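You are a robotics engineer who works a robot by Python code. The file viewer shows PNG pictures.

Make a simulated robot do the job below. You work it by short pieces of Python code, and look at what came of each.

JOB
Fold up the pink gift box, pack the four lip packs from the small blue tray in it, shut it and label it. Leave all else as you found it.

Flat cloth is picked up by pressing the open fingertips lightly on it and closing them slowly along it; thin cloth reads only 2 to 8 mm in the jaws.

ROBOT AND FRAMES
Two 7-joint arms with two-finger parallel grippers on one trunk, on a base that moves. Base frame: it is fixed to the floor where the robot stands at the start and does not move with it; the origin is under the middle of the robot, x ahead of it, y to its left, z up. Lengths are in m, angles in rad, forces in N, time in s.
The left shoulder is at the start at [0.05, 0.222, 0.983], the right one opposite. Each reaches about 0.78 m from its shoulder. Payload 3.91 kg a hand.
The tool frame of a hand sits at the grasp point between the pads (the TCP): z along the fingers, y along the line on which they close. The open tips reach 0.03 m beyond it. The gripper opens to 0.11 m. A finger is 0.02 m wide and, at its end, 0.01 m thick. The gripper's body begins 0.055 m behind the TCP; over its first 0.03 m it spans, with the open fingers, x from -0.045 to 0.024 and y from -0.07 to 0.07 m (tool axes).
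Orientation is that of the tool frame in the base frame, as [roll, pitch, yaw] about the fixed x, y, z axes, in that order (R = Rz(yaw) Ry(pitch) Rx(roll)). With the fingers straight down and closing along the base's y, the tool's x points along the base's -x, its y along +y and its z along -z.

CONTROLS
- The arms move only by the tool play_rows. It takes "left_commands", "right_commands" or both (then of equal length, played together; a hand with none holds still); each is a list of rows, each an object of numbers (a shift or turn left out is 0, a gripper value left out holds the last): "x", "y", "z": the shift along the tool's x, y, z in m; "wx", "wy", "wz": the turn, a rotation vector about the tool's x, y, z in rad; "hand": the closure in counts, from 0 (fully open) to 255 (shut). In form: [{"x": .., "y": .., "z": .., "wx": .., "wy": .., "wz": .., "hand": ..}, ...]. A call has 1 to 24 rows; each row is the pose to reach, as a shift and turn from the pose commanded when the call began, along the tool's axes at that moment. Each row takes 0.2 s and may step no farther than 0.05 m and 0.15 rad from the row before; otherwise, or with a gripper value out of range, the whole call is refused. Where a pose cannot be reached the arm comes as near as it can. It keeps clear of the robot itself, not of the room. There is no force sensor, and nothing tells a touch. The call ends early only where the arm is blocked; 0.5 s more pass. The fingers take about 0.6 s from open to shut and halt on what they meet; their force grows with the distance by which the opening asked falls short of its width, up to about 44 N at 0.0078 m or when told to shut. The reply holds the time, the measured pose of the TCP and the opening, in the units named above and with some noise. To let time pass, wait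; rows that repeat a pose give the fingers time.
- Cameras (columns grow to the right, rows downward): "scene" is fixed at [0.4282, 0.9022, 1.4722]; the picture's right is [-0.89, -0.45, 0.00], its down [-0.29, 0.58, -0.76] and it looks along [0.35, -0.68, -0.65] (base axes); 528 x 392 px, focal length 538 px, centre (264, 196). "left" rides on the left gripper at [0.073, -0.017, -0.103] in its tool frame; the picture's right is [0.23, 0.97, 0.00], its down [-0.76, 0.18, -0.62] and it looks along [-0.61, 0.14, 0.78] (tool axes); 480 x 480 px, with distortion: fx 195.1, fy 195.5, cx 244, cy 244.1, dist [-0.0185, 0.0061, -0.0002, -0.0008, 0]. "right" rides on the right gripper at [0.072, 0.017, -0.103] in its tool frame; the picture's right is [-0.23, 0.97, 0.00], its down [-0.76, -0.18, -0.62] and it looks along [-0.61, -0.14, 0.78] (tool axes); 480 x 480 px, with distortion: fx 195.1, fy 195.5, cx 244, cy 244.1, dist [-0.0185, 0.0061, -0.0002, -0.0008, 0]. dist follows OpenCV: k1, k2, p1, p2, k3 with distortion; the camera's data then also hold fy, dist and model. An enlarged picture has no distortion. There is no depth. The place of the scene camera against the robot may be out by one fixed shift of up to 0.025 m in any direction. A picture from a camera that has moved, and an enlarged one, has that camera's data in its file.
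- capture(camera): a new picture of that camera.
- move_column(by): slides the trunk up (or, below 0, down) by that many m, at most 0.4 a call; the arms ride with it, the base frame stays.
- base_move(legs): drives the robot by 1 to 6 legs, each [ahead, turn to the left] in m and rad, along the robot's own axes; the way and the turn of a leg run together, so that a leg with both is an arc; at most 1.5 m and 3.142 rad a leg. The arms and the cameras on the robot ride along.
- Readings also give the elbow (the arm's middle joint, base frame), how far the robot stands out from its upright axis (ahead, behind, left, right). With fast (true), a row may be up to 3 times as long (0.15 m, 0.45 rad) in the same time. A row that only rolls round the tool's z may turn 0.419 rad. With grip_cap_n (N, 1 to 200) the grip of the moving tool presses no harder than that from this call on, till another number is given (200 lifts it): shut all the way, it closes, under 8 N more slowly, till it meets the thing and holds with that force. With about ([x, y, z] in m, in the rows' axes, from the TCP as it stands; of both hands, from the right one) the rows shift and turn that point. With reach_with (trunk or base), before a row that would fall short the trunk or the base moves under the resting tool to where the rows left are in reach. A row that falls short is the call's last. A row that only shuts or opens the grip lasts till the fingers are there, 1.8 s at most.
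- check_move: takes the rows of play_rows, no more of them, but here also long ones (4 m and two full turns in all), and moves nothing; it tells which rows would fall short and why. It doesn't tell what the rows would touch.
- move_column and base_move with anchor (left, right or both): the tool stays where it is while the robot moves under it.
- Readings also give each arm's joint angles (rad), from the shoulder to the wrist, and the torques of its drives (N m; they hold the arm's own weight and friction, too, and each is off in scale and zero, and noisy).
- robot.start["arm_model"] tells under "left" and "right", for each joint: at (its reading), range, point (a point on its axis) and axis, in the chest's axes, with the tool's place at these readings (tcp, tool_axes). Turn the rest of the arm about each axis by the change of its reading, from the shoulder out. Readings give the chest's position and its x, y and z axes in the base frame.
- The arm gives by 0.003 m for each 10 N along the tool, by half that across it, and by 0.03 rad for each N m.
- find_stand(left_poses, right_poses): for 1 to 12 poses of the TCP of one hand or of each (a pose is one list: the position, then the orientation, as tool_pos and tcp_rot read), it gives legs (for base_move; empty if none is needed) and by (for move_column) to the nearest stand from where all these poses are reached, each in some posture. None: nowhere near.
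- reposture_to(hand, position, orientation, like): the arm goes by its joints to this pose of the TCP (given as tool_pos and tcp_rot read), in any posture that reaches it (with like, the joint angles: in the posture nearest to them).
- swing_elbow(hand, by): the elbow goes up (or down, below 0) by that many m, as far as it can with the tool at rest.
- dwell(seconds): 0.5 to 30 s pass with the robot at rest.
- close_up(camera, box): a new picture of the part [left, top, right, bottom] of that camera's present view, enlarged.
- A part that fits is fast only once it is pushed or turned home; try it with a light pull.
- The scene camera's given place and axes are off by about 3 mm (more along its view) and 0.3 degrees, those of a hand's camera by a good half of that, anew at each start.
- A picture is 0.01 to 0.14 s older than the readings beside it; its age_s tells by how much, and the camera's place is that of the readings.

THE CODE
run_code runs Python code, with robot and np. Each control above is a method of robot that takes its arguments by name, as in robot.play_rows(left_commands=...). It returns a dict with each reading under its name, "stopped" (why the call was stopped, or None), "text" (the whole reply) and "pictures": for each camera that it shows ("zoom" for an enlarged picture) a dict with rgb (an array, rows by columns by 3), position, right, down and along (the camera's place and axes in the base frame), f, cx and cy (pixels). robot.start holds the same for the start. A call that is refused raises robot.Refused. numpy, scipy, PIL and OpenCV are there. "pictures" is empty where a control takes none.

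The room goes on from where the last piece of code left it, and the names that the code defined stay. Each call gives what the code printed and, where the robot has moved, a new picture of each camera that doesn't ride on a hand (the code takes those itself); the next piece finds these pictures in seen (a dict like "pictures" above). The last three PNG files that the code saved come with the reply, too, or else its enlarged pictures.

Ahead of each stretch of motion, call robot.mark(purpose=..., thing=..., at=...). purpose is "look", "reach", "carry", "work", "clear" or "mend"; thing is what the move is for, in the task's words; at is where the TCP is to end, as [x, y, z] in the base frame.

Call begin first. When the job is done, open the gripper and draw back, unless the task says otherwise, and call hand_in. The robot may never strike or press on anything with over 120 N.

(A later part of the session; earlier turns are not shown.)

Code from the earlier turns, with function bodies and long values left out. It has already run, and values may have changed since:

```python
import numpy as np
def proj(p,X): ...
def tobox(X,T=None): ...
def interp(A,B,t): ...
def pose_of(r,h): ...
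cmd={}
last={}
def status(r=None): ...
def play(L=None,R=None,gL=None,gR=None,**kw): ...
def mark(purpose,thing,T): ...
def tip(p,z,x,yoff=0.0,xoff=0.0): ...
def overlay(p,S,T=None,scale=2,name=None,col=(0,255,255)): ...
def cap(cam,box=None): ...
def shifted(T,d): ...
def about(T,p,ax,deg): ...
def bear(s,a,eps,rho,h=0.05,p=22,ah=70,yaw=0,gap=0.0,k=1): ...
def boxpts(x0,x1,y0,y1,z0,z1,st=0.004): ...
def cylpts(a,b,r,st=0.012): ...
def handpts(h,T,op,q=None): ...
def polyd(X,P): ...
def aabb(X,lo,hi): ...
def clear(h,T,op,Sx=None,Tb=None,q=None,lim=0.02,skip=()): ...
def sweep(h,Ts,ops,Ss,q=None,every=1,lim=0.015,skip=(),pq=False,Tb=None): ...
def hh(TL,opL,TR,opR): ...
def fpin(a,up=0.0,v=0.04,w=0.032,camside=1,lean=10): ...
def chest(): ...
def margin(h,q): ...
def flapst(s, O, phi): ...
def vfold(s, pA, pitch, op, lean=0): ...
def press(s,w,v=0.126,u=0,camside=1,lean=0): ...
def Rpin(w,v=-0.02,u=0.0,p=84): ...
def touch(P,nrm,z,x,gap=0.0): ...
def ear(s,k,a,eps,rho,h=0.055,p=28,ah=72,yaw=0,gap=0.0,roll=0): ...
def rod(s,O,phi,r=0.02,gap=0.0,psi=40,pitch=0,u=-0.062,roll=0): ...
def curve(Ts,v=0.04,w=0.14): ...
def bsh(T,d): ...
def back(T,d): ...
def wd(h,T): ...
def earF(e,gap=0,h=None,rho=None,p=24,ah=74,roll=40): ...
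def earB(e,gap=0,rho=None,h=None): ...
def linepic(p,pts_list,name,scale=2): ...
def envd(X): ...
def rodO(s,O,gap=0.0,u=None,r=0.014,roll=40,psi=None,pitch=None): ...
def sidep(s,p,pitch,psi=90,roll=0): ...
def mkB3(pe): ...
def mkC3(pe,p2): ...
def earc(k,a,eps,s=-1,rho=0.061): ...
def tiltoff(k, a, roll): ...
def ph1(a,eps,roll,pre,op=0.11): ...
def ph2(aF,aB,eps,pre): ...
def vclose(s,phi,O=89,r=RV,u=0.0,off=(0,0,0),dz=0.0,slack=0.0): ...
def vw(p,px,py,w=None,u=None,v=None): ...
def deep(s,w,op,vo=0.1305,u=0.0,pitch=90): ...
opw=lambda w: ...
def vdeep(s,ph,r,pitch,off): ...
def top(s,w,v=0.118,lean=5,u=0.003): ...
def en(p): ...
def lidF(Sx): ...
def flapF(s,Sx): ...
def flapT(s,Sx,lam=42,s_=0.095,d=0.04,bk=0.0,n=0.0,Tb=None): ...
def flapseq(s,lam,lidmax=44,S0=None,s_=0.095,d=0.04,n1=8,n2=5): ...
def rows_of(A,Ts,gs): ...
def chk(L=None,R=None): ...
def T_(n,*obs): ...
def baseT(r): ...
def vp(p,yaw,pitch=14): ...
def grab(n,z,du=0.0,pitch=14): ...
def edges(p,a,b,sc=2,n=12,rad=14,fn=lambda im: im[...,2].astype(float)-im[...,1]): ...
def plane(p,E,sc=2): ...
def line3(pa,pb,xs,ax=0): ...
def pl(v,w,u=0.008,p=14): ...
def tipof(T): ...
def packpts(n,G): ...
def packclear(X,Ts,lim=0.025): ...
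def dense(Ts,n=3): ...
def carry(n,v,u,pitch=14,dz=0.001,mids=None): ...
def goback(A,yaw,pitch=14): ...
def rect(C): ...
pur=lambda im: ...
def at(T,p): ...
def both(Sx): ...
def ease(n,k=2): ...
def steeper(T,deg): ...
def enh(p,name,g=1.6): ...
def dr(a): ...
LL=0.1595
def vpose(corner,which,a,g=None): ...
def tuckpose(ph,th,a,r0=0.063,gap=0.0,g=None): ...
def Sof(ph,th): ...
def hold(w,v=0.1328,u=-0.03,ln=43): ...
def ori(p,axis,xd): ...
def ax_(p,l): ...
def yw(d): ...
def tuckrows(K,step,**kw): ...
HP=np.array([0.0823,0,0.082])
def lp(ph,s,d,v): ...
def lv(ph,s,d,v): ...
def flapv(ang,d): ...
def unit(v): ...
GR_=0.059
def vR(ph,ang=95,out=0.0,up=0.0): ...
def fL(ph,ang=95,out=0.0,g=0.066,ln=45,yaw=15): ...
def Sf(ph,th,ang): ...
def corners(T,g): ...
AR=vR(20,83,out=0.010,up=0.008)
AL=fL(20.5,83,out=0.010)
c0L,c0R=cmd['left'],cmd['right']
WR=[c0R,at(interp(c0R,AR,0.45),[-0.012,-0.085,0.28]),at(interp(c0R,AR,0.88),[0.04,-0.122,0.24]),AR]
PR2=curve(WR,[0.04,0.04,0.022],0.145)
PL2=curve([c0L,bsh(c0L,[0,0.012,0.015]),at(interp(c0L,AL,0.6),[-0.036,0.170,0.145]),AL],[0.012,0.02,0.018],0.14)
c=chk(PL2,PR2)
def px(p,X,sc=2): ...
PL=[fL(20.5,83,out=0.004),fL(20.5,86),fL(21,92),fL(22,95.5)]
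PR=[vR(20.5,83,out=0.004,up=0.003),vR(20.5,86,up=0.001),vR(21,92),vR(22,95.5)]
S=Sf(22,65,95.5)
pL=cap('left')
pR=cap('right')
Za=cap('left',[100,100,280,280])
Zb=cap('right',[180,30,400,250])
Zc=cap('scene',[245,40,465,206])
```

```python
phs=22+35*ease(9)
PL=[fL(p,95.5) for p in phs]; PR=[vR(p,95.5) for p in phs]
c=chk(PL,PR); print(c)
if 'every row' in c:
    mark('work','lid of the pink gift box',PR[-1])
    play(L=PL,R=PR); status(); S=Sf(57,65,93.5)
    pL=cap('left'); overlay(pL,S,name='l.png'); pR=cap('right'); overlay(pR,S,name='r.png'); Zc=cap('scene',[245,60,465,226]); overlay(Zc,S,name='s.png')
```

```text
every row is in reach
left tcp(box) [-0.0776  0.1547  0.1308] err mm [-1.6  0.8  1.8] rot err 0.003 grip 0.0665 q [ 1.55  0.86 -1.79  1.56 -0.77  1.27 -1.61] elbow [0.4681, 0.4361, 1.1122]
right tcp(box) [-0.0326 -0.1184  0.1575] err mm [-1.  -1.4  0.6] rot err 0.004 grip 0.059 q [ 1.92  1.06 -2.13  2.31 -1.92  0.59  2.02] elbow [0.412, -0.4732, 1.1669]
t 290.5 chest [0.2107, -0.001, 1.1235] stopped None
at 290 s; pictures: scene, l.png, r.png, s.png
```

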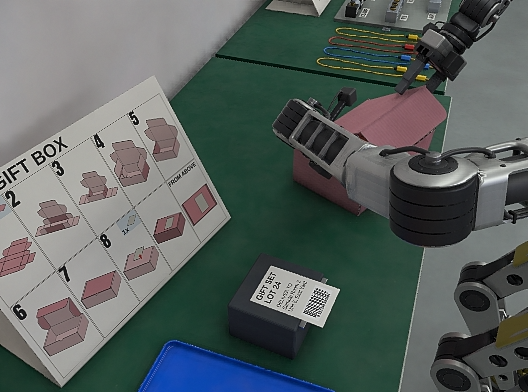

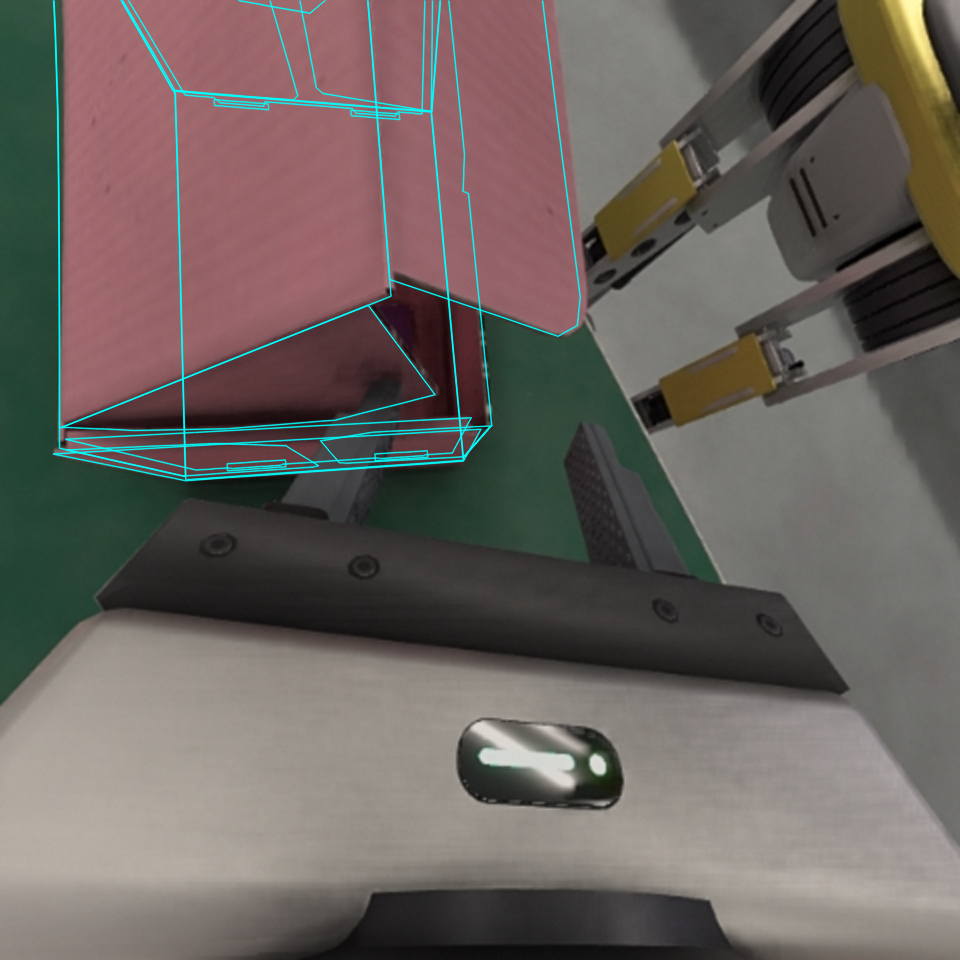

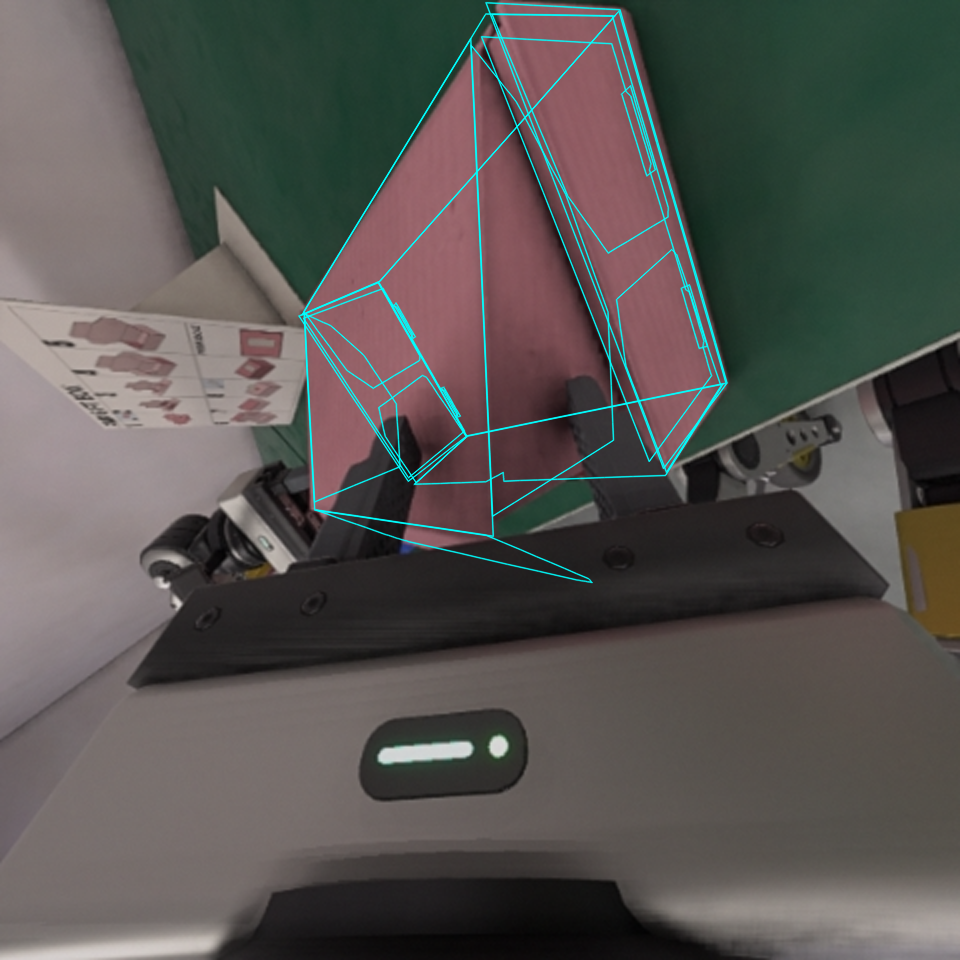

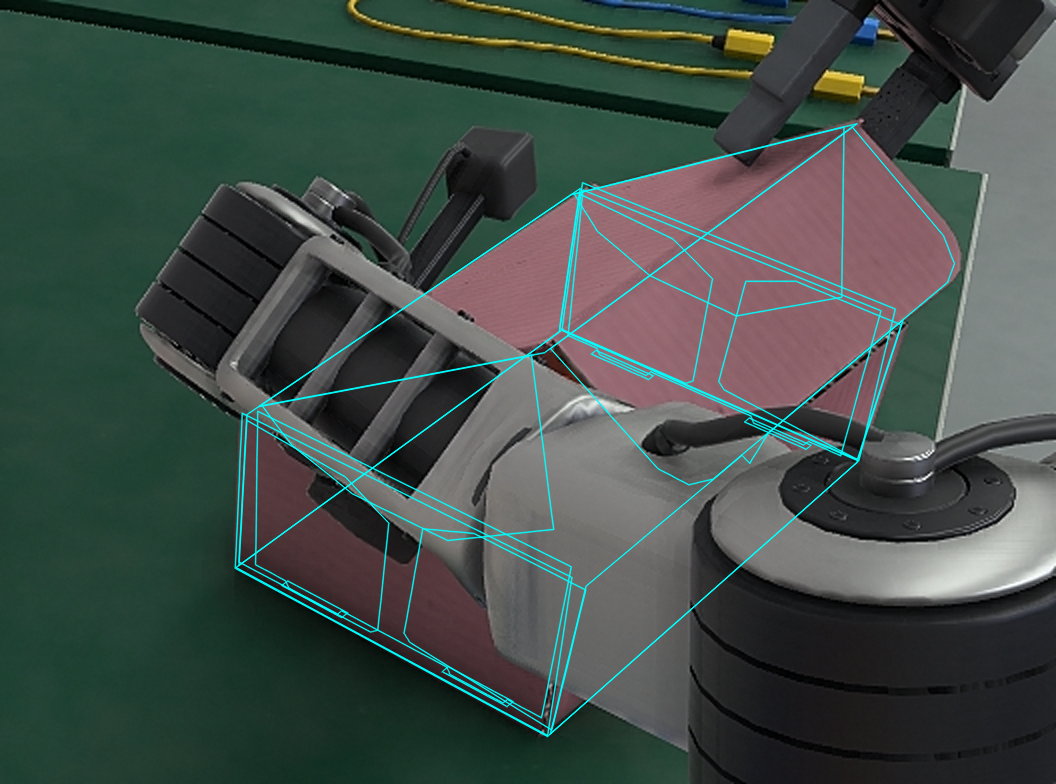

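```python
from scipy.optimize import brentq
GT=0.070; RT=0.056; VT=0.0
def strad(ph,th,r=RT,g=GT,gl=0.0005,gt=0.0,info=False):
    """left hand astride the tuck crease: near pad corner on the tuck, far pad corner on the lid"""
    C=HP+LL*dr(ph); t=ph+th; N=C+r*dr(t)+(0.0013+gt)*dr(t-90)
    f=lambda a: (N+g*dr(a-90)-C)@dr(ph-90)-0.0013-gl
    a=brentq(f,-30,70); F=N+g*dr(a-90)
    if info: return a,N,F,(F-HP)@dr(ph)
    p=(N+F)/2; p[1]=VT; return tip(p,-dr(a),[0,-1,0])
for k in ((57,68),(57,85),(58,100),(61,102),(67,102)): print(k,[np.round(x,4) for x in strad(*k,info=True)])
hold_R=about(cmd['right'],lp(57,0.1303,-0.0013,-0.0745),dr(57),0)
top_c=tobox(cmd['right'][:3,3]+cmd['right'][:3,:3]@[-0.01,-GR_/2,0.03])
for sg in (1,-1):
    T=about(cmd['right'],top_c,dr(57),sg*8); print(sg,np.round(corners(T,GR_)[4]-corners(cmd['right'],GR_)[4],4))
def stop(w=0.06,u=0.0965,v=-0.055): return tip([u,v,w],[0,0,-1],[1,0,0])
SL=strad(57,68); c0L=cmd['left']; ts=tobox(tipof(SL)); print(np.round(ts,3),np.round(tobox(tipof(c0L)),3))
WL=[c0L,bsh(c0L,[0,0.012,0.008]),at(interp(c0L,SL,0.3),[-0.074,0.142,0.172]),at(interp(c0L,SL,0.7),[-0.066,0.07,0.19]),at(interp(c0L,SL,0.97),ts+[-0.002,0.008,0.024]),bsh(SL,[0,0,0.006])]
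PL=curve(WL,[0.014,0.035,0.04,0.04,0.018],0.14)+[SL]
qL=sweep('left',PL,GT,S,lim=0.02); print([(i,{a:round(d*1000,1) for a,d in clear('left',T,GT,S,None,None,0.012).items()}) for i,T in enumerate(PL)])
print('hh',[round(hh(T,GT,cmd['right'],GR_),3) for T in PL[-5:]],round(hh(SL,GT,stop(),GR_),3),round(hh(strad(67,102),GT,stop(),GR_),3))
print(chk(PL+[strad(*k) for k in ((57,85),(58,100),(61,102),(67,102))],None)); print({a:round(d*1000,1) for a,d in clear('right',stop(),GR_,S,None,None,0.03).items()})
```

```text
(57, 68) [np.float64(16.5087), array([-0.0981,  0.    ,  0.1378]), array([-0.031 ,  0.    ,  0.1577]), np.float64(0.1362)]
(57, 85) [np.float64(22.1902), array([-0.087 ,  0.    ,  0.1255]), array([-0.0222,  0.    ,  0.152 ]), np.float64(0.1257)]
(58, 100) [np.float64(22.7643), array([-0.0751,  0.    ,  0.1151]), array([-0.0106,  0.    ,  0.1422]), np.float64(0.1107)]
(61, 102) [np.float64(25.301), array([-0.0748,  0.    ,  0.1062]), array([-0.0115,  0.    ,  0.1361]), np.float64(0.1083)]
(67, 102) [np.float64(31.301), array([-0.0765,  0.    ,  0.0896]), array([-0.0167,  0.    ,  0.126 ]), np.float64(0.1083)]
1 [ 0.0034 -0.0053  0.0052]
-1 [-0.0029  0.0062 -0.0045]
[-0.065 -0.     0.148] [-0.082  0.133  0.108]
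left 10 rows; q min [ 1.56  0.3  -1.9   1.54 -1.6   1.14 -1.63] max [ 2.03  0.92 -1.79  2.02 -0.76  1.31 -0.12] end [ 1.97  0.3  -1.89  2.01 -1.6   1.19 -0.12]
    {'f+:tuck': (np.float64(0.0), 9), 'f-:dL': (np.float64(10.8), 0), 'f-:lid': (np.float64(1.8), 9), 'f-:tuck': (np.float64(16.5), 9)}
[(0, {'f-:dL': np.float64(10.8)}), (1, {'f-:dL': np.float64(11.0)}), (2, {}), (3, {}), (4, {}), (5, {}), (6, {}), (7, {}), (8, {'f+:tuck': np.float64(3.5), 'f-:lid': np.float64(6.8)}), (9, {'f+:tuck': np.float64(0.0), 'f-:lid': np.float64(1.8)})]
hh [np.float64(0.129), np.float64(0.079), np.float64(0.041), np.float64(0.023), np.float64(0.019)] 0.073 0.067
every row is in reach
{'f+:back': np.float64(3.2), 'f+:lid': np.float64(3.4), 'f+:eBR': np.float64(25.7), 'f+:oR': np.float64(28.1), 'f+:iR': np.float64(23.4), 'f+:dR': np.float64(18.2), 'f-:back': np.float64(3.2), 'f-:lid': np.float64(3.4)}
at 290 s; pictures: scene
```

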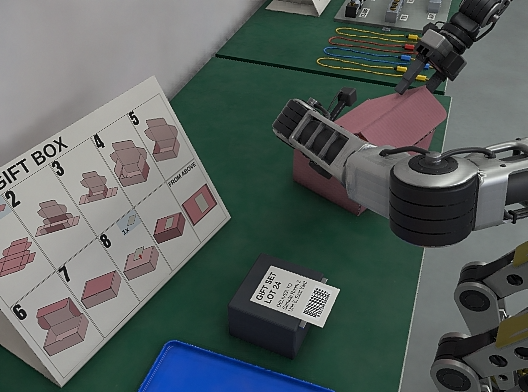

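```python
VT=0.017; RT=0.054
def strad(ph,th,r=None,g=GT,gl=0.0,gt=0.0,info=False):
    r=RT if r is None else r
    C=HP+LL*dr(ph); t=ph+th; N=C+r*dr(t)+(0.0013+gt)*dr(t-90)
    a=brentq(lambda a: (N+g*dr(a-90)-C)@dr(ph-90)-0.0013-gl,-30,70); F=N+g*dr(a-90)
    if info: return a,N,F,(F-HP)@dr(ph)
    p=(N+F)/2; p[1]=VT; return tip(p,-dr(a),[0,-1,0])
SL=strad(57,68); ts=tobox(tipof(SL))
WL=[c0L,bsh(c0L,[0,0.012,0.008]),at(interp(c0L,SL,0.3),[-0.074,0.142,0.172]),at(interp(c0L,SL,0.7),[-0.066,0.08,0.19]),at(interp(c0L,SL,0.97),ts+[-0.002,0.008,0.024]),bsh(SL,[0,0,0.006])]
PL=curve(WL,[0.014,0.035,0.04,0.04,0.018],0.14)+[SL]
R1=shifted(cmd['right'],0.0035*cmd['right'][:3,1])
print('hh',round(hh(SL,GT,R1,0.066),3),round(hh(SL,GT,stop(v=-0.045),0.066),3),round(hh(strad(66,102),GT,stop(v=-0.045),0.066),3))
c=chk(PL,[R1]); print(c)
if 'every row' in c:
    mark('reach','tuck flap of the pink gift box',SL)
    play(L=PL,R=[R1],gL={3:GT},gR={1:0.066}); status(); S=Sf(57,68,88)
    pL=cap('left'); overlay(pL,S,name='l.png'); pR=cap('right'); overlay(pR,S,name='r.png'); Zc=cap('scene',[245,60,465,226]); overlay(Zc,S,name='s.png')
```

```text
hh 0.034 0.068 0.067
every row is in reach
left tcp(box) [-0.0701  0.0159  0.1767] err mm [-0.6 -1.1  0.3] rot err 0.005 grip 0.0695 q [ 2.06  0.31 -1.99  1.98 -1.47  1.11 -0.23] elbow [0.5192, 0.2954, 1.2508]
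right tcp(box) [-0.0332 -0.1195  0.154 ] err mm [-0.7 -0.1 -0.6] rot err 0.004 grip 0.0659 q [ 1.92  1.07 -2.13  2.31 -1.91  0.59  2.01] elbow [0.4096, -0.4771, 1.1627]
t 292.7 chest [0.2105, -0.0001, 1.1199] stopped None
at 293 s; pictures: scene, l.png, r.png, s.png
```

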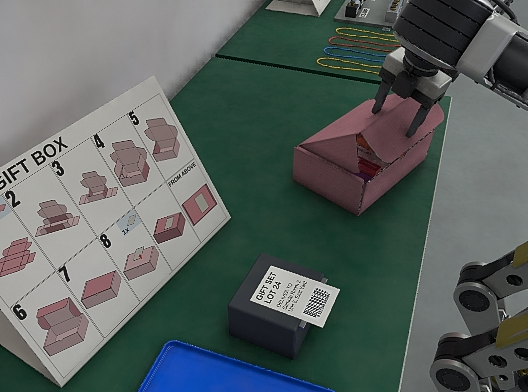

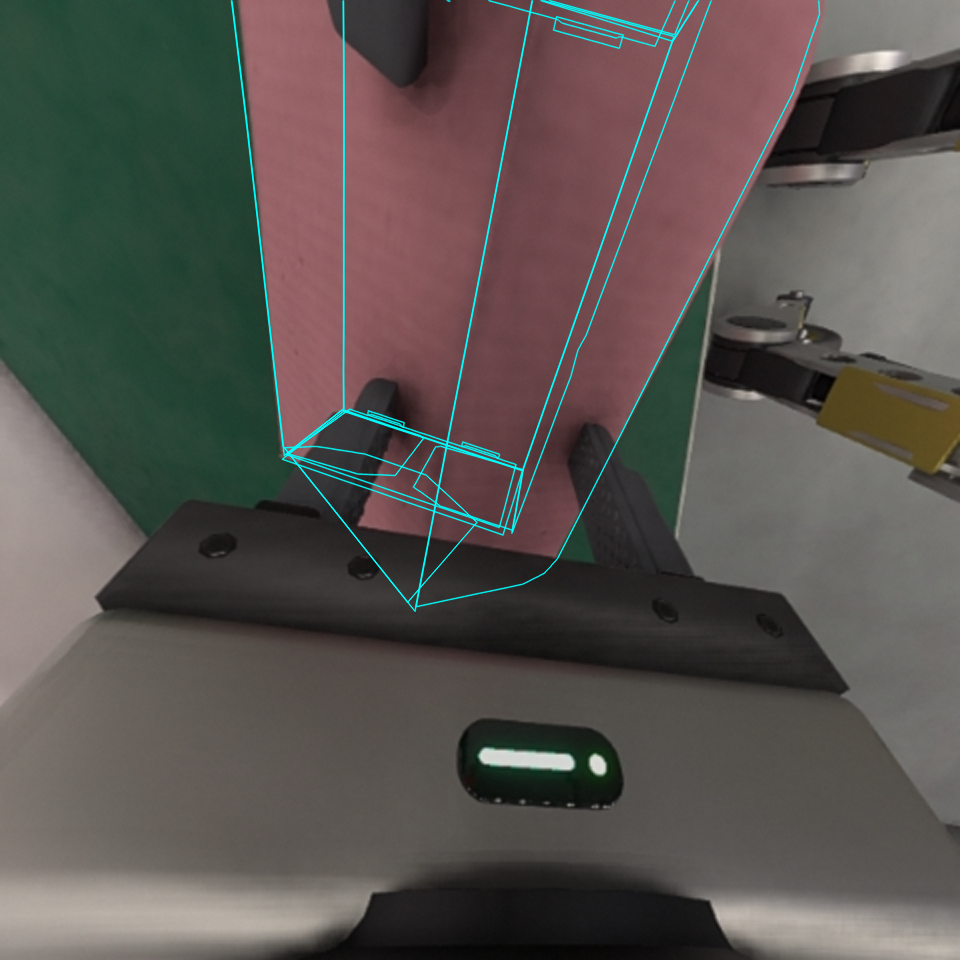

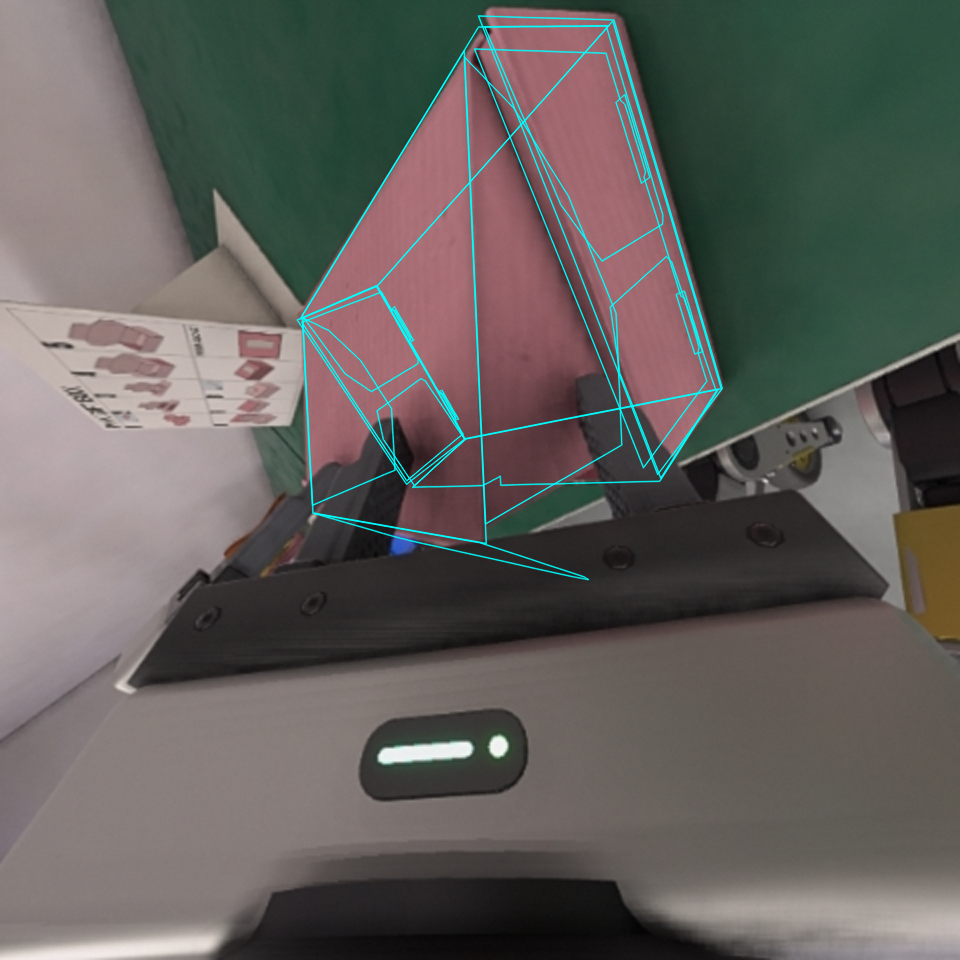

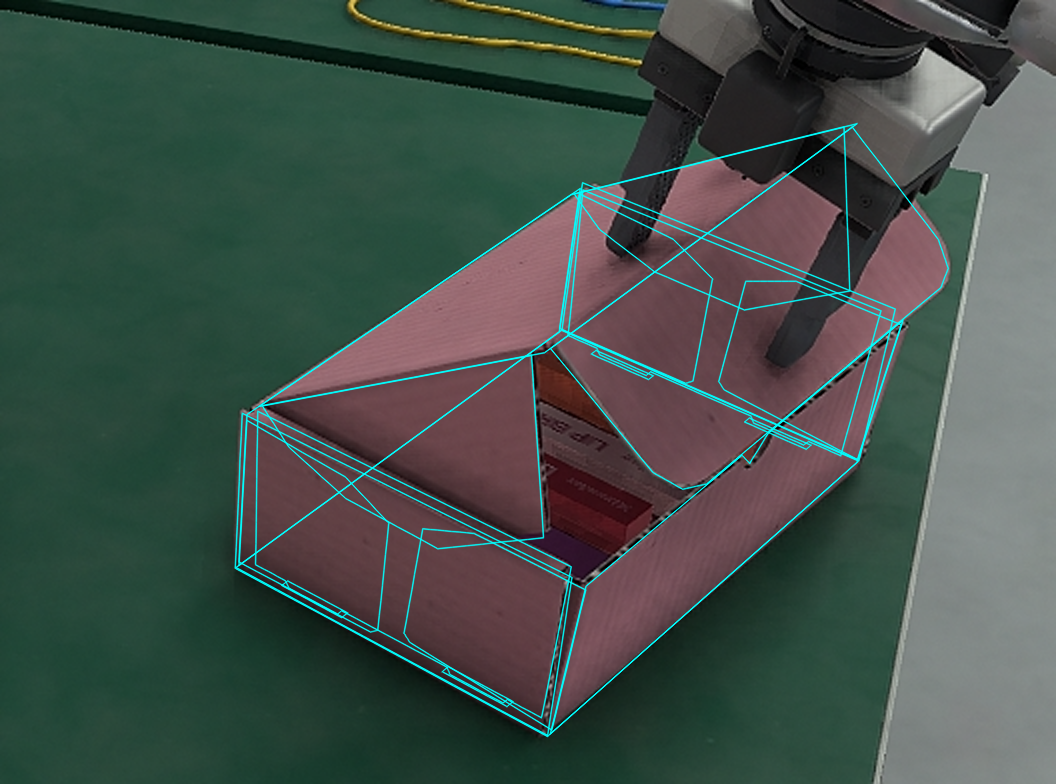

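```python
c0R=cmd['right']; ST=stop(w=0.060,u=0.0965,v=-0.045); tr=tobox(tipof(c0R)); print(np.round(tr,3))
WR=[c0R,bsh(c0R,[0.012,-0.008,0.008]),at(interp(c0R,ST,0.4),[0.05,-0.105,0.138]),at(interp(c0R,ST,0.88),[0.102,-0.062,0.112]),stop(0.072,0.102,-0.045)]
PR=curve(WR,[0.016,0.035,0.035,0.022],0.14)+[stop(0.062,0.099,-0.045),ST]
sweep('right',PR,0.066,S,lim=0.015); print([round(hh(cmd['left'],GT,T,0.066),3) for T in PR]); c=chk(None,PR); print(c)
if 'every row' in c:
    mark('reach','back wall of the pink gift box',ST)
    play(R=PR); status()
    pR=cap('right'); overlay(pR,S,name='r.png'); Zc=cap('scene',[245,60,465,226]); overlay(Zc,S,name='s.png')
```

```text
[-0.026 -0.101  0.132]
right 11 rows; q min [ 1.61  0.28 -2.06  1.16 -1.81  0.62  1.11] max [ 1.89  1.11 -1.85  2.29 -1.33  1.35  1.89] end [ 1.61  0.29 -1.85  1.19 -1.43  1.34  1.14]
    {'f+:back': (np.float64(3.2), 10), 'f+:dR': (np.float64(8.8), 0), 'f+:lid': (np.float64(3.4), 10), 'f-:back': (np.float64(3.2), 10), 'f-:lid': (np.float64(3.4), 10)}
[np.float64(0.037), np.float64(0.038), np.float64(0.056), np.float64(0.067), np.float64(0.08), np.float64(0.089), np.float64(0.09), np.float64(0.085), np.float64(0.076), np.float64(0.071), np.float64(0.068)]
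every row is in reach
left tcp(box) [-0.0701  0.016   0.1769] err mm [-0.6 -1.   0.5] rot err 0.003 grip 0.0696 q [ 2.06  0.31 -1.99  1.98 -1.48  1.11 -0.22] elbow [0.5197, 0.2935, 1.2502]
right tcp(box) [ 0.096  -0.0452  0.0913] err mm [-0.5 -0.2  1.3] rot err 0.006 grip 0.0659 q [ 1.74  0.23 -2.09  1.18 -1.22  1.2   1.1 ] elbow [0.551, -0.2773, 1.1626]
t 295.5 chest [0.2098, 0.0005, 1.1234] stopped None
at 296 s; pictures: scene, r.png, s.png
```

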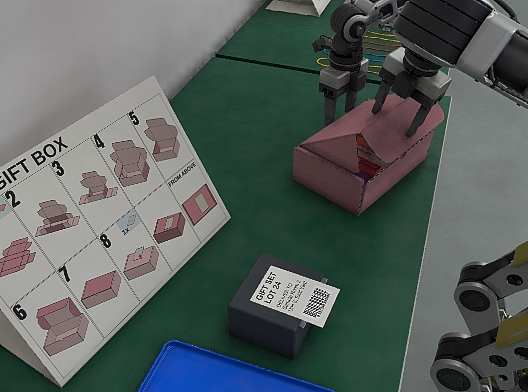

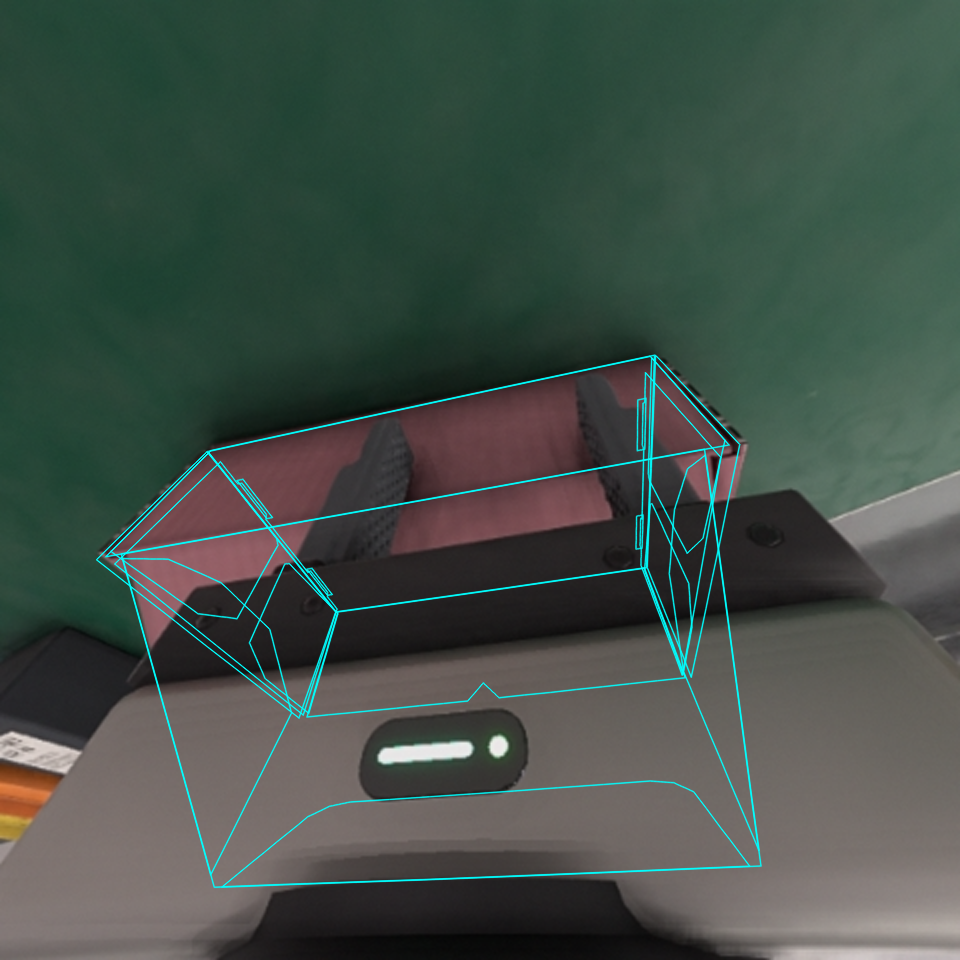

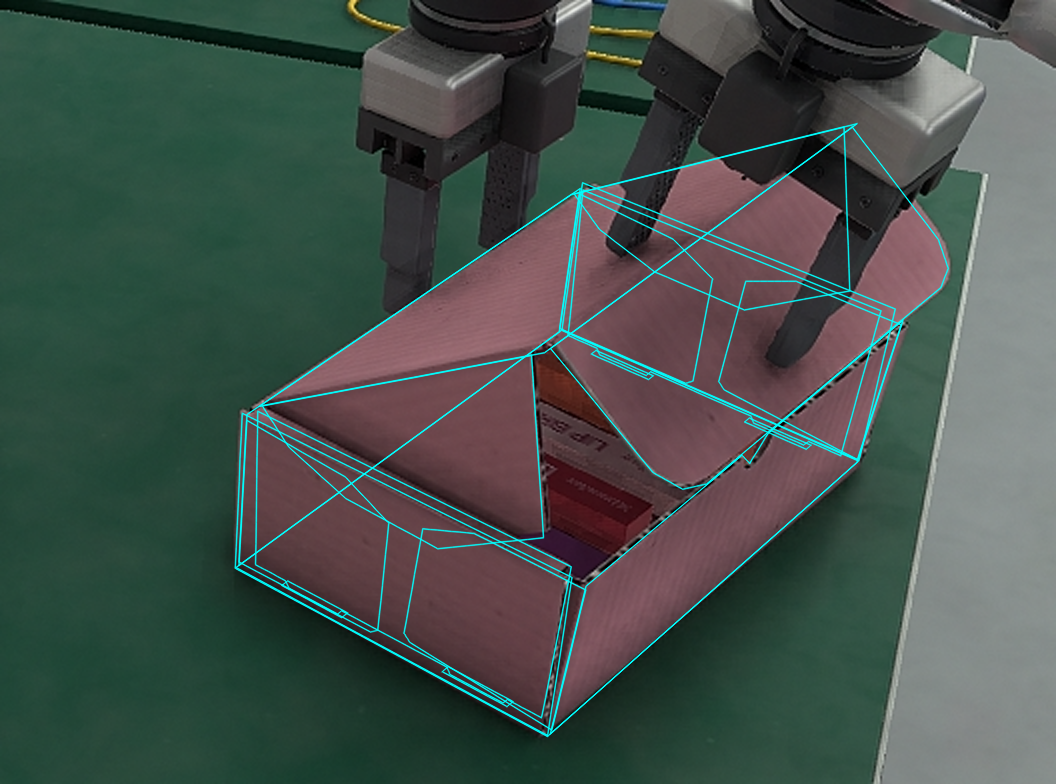

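```python
ks=[(57+3*t**2,68+36*t) for t in ease(6)]
PL=[strad(*k) for k in ks]; c=chk(PL,None); print(c)
if 'every row' in c:
    mark('work','tuck flap of the pink gift box',PL[-1])
    play(L=PL); status(); S=Sf(*ks[-1],88)
    pL=cap('left'); overlay(pL,S,name='l.png'); Zc=cap('scene',[275,90,455,226]); overlay(Zc,S,name='s.png')
```

```text
every row is in reach
left tcp(box) [-0.0514  0.0174  0.1513] err mm [-1.7  0.4  0.7] rot err 0.004 grip 0.0695 q [ 2.03  0.28 -2.07  1.99 -1.69  1.01 -0.09] elbow [0.5243, 0.2902, 1.2438]
right tcp(box) [ 0.0958 -0.0453  0.0917] err mm [-0.7 -0.3  1.7] rot err 0.005 grip 0.0659 q [ 1.74  0.23 -2.09  1.18 -1.22  1.2   1.1 ] elbow [0.551, -0.2773, 1.1626]
t 297.1 chest [0.2095, 0.0005, 1.1237] stopped None
at 297 s; pictures: scene, l.png, s.png
```

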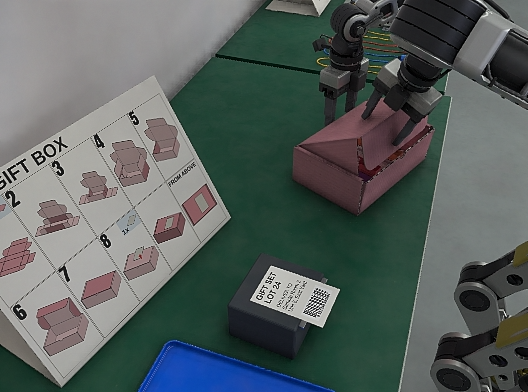

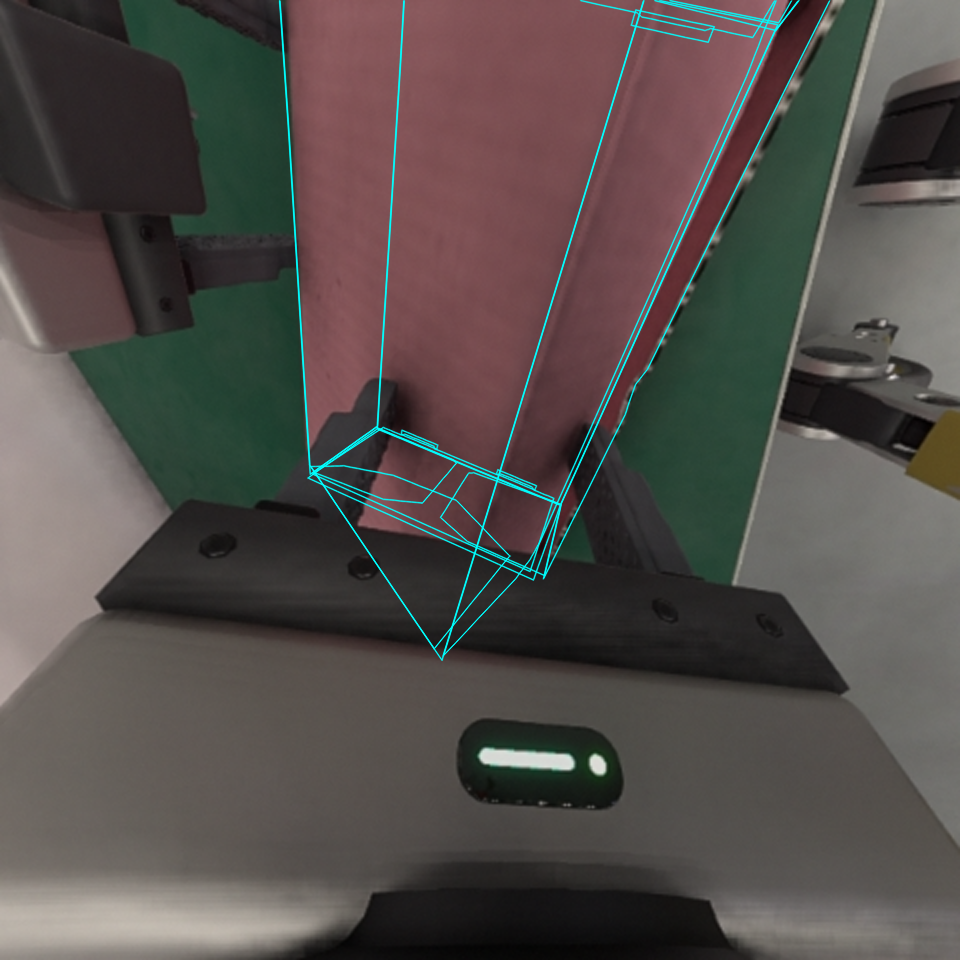

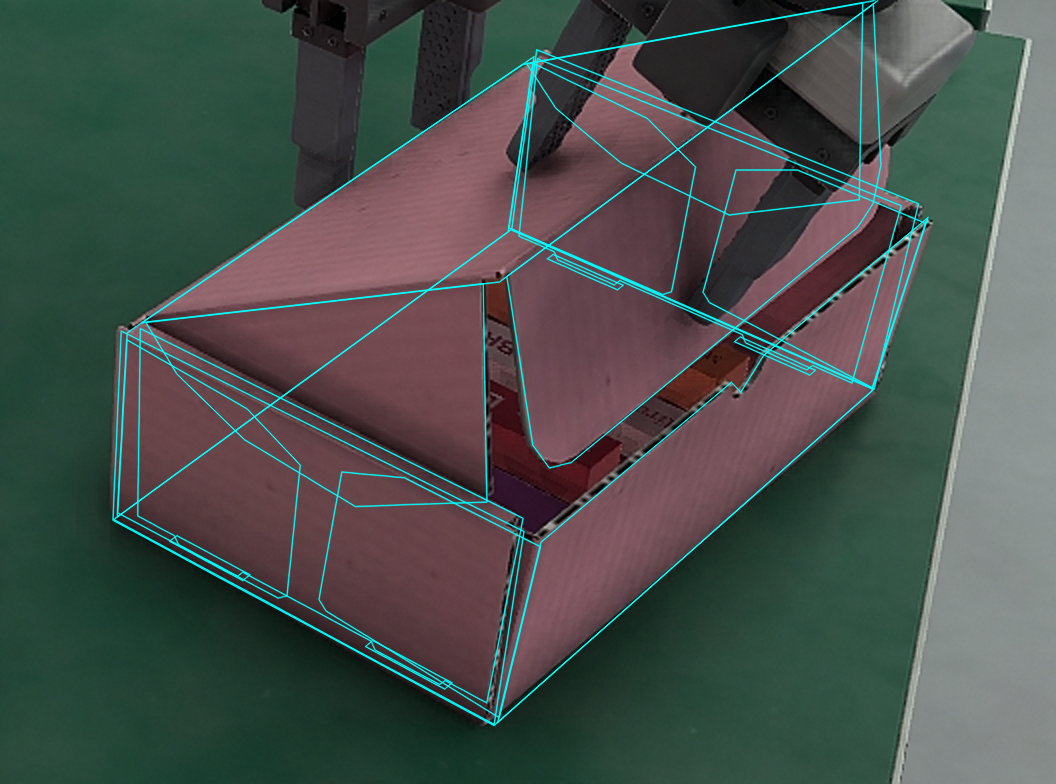

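```python
sF=strad(66,104,info=True)[3]; a66=strad(66,104,info=True)[0]; print(sF,a66)
def lidpress(ph,a,s=None,g=GT):
    s=sF if s is None else s
    F=HP+s*dr(ph)+0.0013*dr(ph-90); p=F-g/2*dr(a-90); p[1]=VT; return tip(p,-dr(a),[0,-1,0])
PL=[strad(61.5,104),strad(63.8,104),strad(66,104),lidpress(67.5,26),lidpress(69.5,20.5),lidpress(72,15.5)]
for T,k in zip(PL,((61.5,104),(63.8,104),(66,104),(67.5,98),(69.5,96),(72,95))): print(k,{a:round(d*1000,1) for a,d in clear('left',T,GT,Sf(*k,88),None,None,0.012).items()},round(hh(T,GT,cmd['right'],0.066),3))
fin=[lidpress(78,8),lidpress(85,0),lidpress(91,-4)]; print([round(hh(T,GT,cmd['right'],0.066),3) for T in fin])
c=chk(PL+fin,None); print(c)
if 'every row' in c:
    mark('work','lid of the pink gift box',PL[-1])
    play(L=PL); status(); S=Sf(72,95,88)
    pL=cap('left'); overlay(pL,S,name='l.png'); Zc=cap('scene',[275,90,455,226]); overlay(Zc,S,name='s.png')
```

```text
0.10316818056471899 26.495813997923236
(61.5, 104) {'f+:tuck': np.float64(1.3), 'f-:lid': np.float64(1.3)} 0.061
(63.8, 104) {'f+:tuck': np.float64(1.3), 'f-:lid': np.float64(1.3)} 0.063
(66, 104) {'f+:front': np.float64(10.0), 'f+:tuck': np.float64(1.3), 'f-:lid': np.float64(1.3)} 0.066
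(67.5, 98) {'f+:front': np.float64(7.7), 'f+:tuck': np.float64(0.1), 'f-:lid': np.float64(1.3)} 0.066
(69.5, 96) {'f+:front': np.float64(10.2), 'f+:tuck': np.float64(1.2), 'f-:lid': np.float64(1.3)} 0.066
(72, 95) {'f+:tuck': np.float64(5.3), 'f-:lid': np.float64(1.3)} 0.066
[np.float64(0.06), np.float64(0.045), np.float64(0.03)]
every row is in reach
left tcp(box) [-0.0563  0.0147  0.1377] err mm [ 0.8 -2.3  3. ] rot err 0.012 grip 0.0695 q [ 1.99  0.27 -2.07  1.96 -1.62  1.02 -0.15] elbow [0.5296, 0.2837, 1.232]
right tcp(box) [ 0.0957 -0.0452  0.0916] err mm [-0.8 -0.2  1.6] rot err 0.005 grip 0.0659 q [ 1.74  0.23 -2.09  1.18 -1.22  1.2   1.1 ] elbow [0.551, -0.2773, 1.1626]
t 298.7 chest [0.2096, 0.0005, 1.1237] stopped None
at 299 s; pictures: scene, l.png, s.png
```

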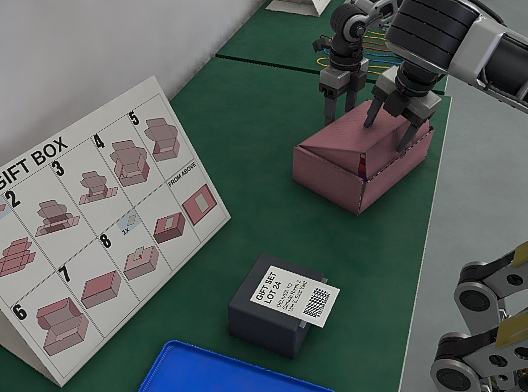

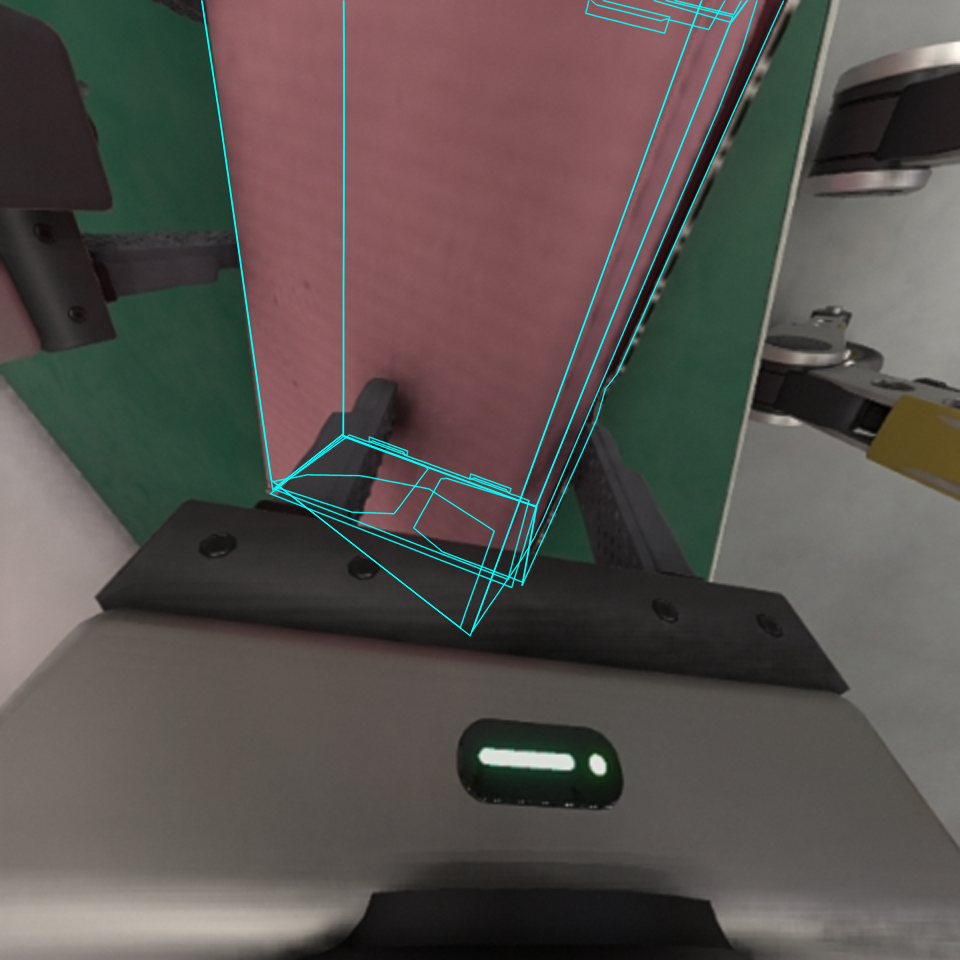

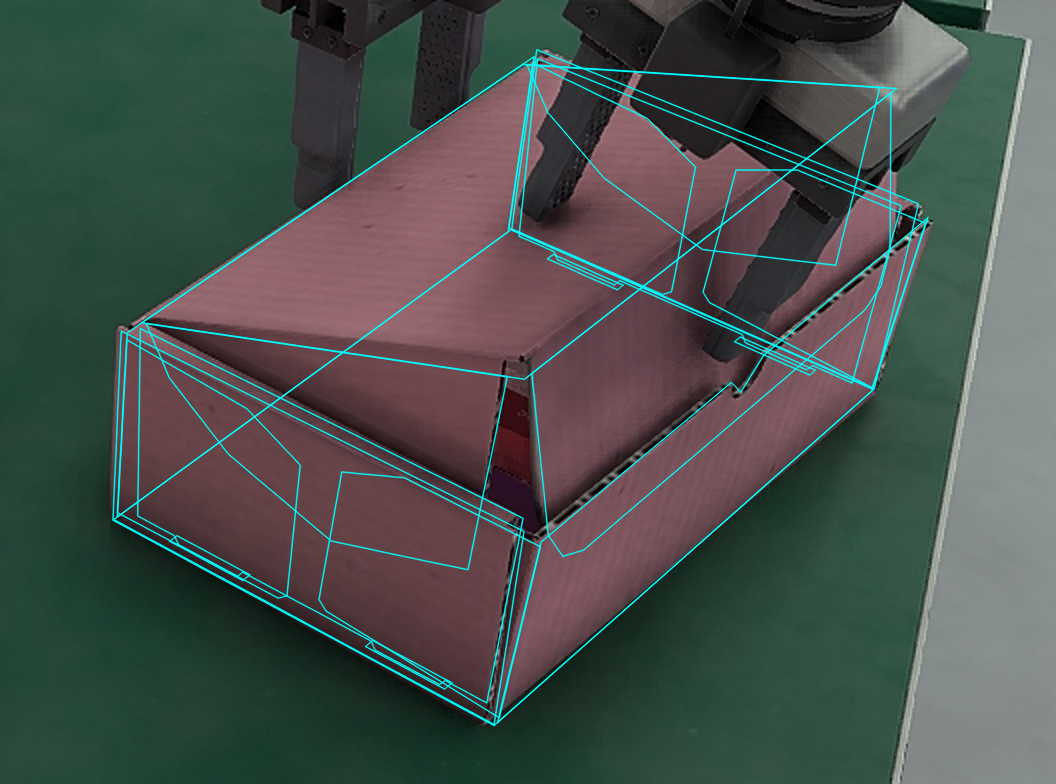

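```python
print(last['r']['left_joint torques'])
PL=[lidpress(74.5,12),lidpress(77,9)]
mark('work','lid of the pink gift box',PL[-1])
play(L=PL); status(); print(last['r']['left_joint torques']); S=Sf(77,95,88)
Zc=cap('scene',[275,90,455,226]); overlay(Zc,S,name='s.png');
```

```text
[7.26, -0.71, 4.51, 0.13, 0.49, 0.17, 0.05]
left tcp(box) [-0.0569  0.0158  0.1322] err mm [ 0.2 -1.2  1.6] rot err 0.008 grip 0.0694 q [ 1.95  0.26 -2.05  1.87 -1.47  1.07 -0.3 ] elbow [0.5344, 0.2793, 1.2229]
right tcp(box) [ 0.0957 -0.0452  0.0916] err mm [-0.8 -0.2  1.6] rot err 0.005 grip 0.0659 q [ 1.74  0.23 -2.09  1.18 -1.22  1.2   1.1 ] elbow [0.551, -0.2773, 1.1626]
t 299.7 chest [0.2095, 0.0005, 1.1237] stopped None
[8.42, -0.17, 5.47, -0.63, 0.0, 0.05, 0.01]
at 300 s; pictures: scene, s.png
```

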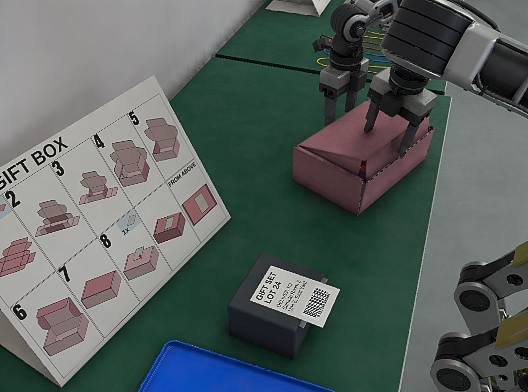

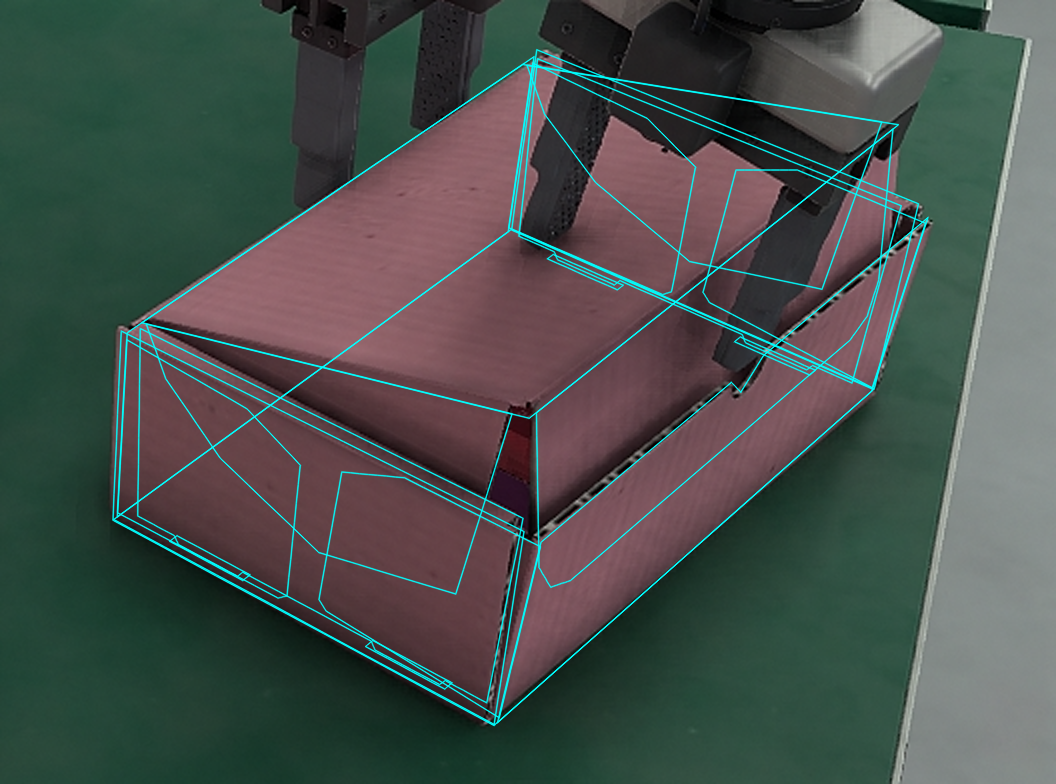

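```python
PL=[lidpress(80.5,5),lidpress(85,0),lidpress(89,-3),lidpress(91.5,-4)]
print([{a:round(d*1000,1) for a,d in clear('left',T,GT,Sf(p,90,88),None,None,0.012).items()} for T,p in zip(PL,(80.5,85,89,91))])
mark('work','lid of the pink gift box',PL[-1])
play(L=PL); status(); print(last['r']['left_joint torques']); S=Sf(90.5,90,88)
pL=cap('left'); overlay(pL,None,name='l.png'); Zc=cap('scene',[275,90,455,226]); overlay(Zc,None,name='s.png'); overlay(Zc,S,name='s2.png');
```

```text
[{'f+:tuck': np.float64(11.4), 'f-:lid': np.float64(1.3)}, {'f+:front': np.float64(11.3), 'f-:lid': np.float64(1.3)}, {'f+:front': np.float64(8.0), 'f-:lid': np.float64(1.0)}, {'f+:front': np.float64(4.9), 'f-:lid': np.float64(0.1)}]
left tcp(box) [-0.0535  0.0158  0.1156] err mm [ 0.2 -1.2  2.6] rot err 0.009 grip 0.0695 q [ 1.86  0.2  -2.03  1.66 -1.24  1.19 -0.52] elbow [0.5445, 0.2622, 1.1981]
right tcp(box) [ 0.0956 -0.0453  0.0916] err mm [-0.9 -0.3  1.6] rot err 0.005 grip 0.0659 q [ 1.74  0.23 -2.09  1.18 -1.22  1.2   1.1 ] elbow [0.5491, -0.272, 1.1604]
t 300.7 chest [0.2097, -0.0007, 1.1223] stopped None
[8.66, 0.27, 4.38, -0.03, 0.04, 0.14, 0.16]
at 301 s; pictures: scene, l.png, s.png, s2.png
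```

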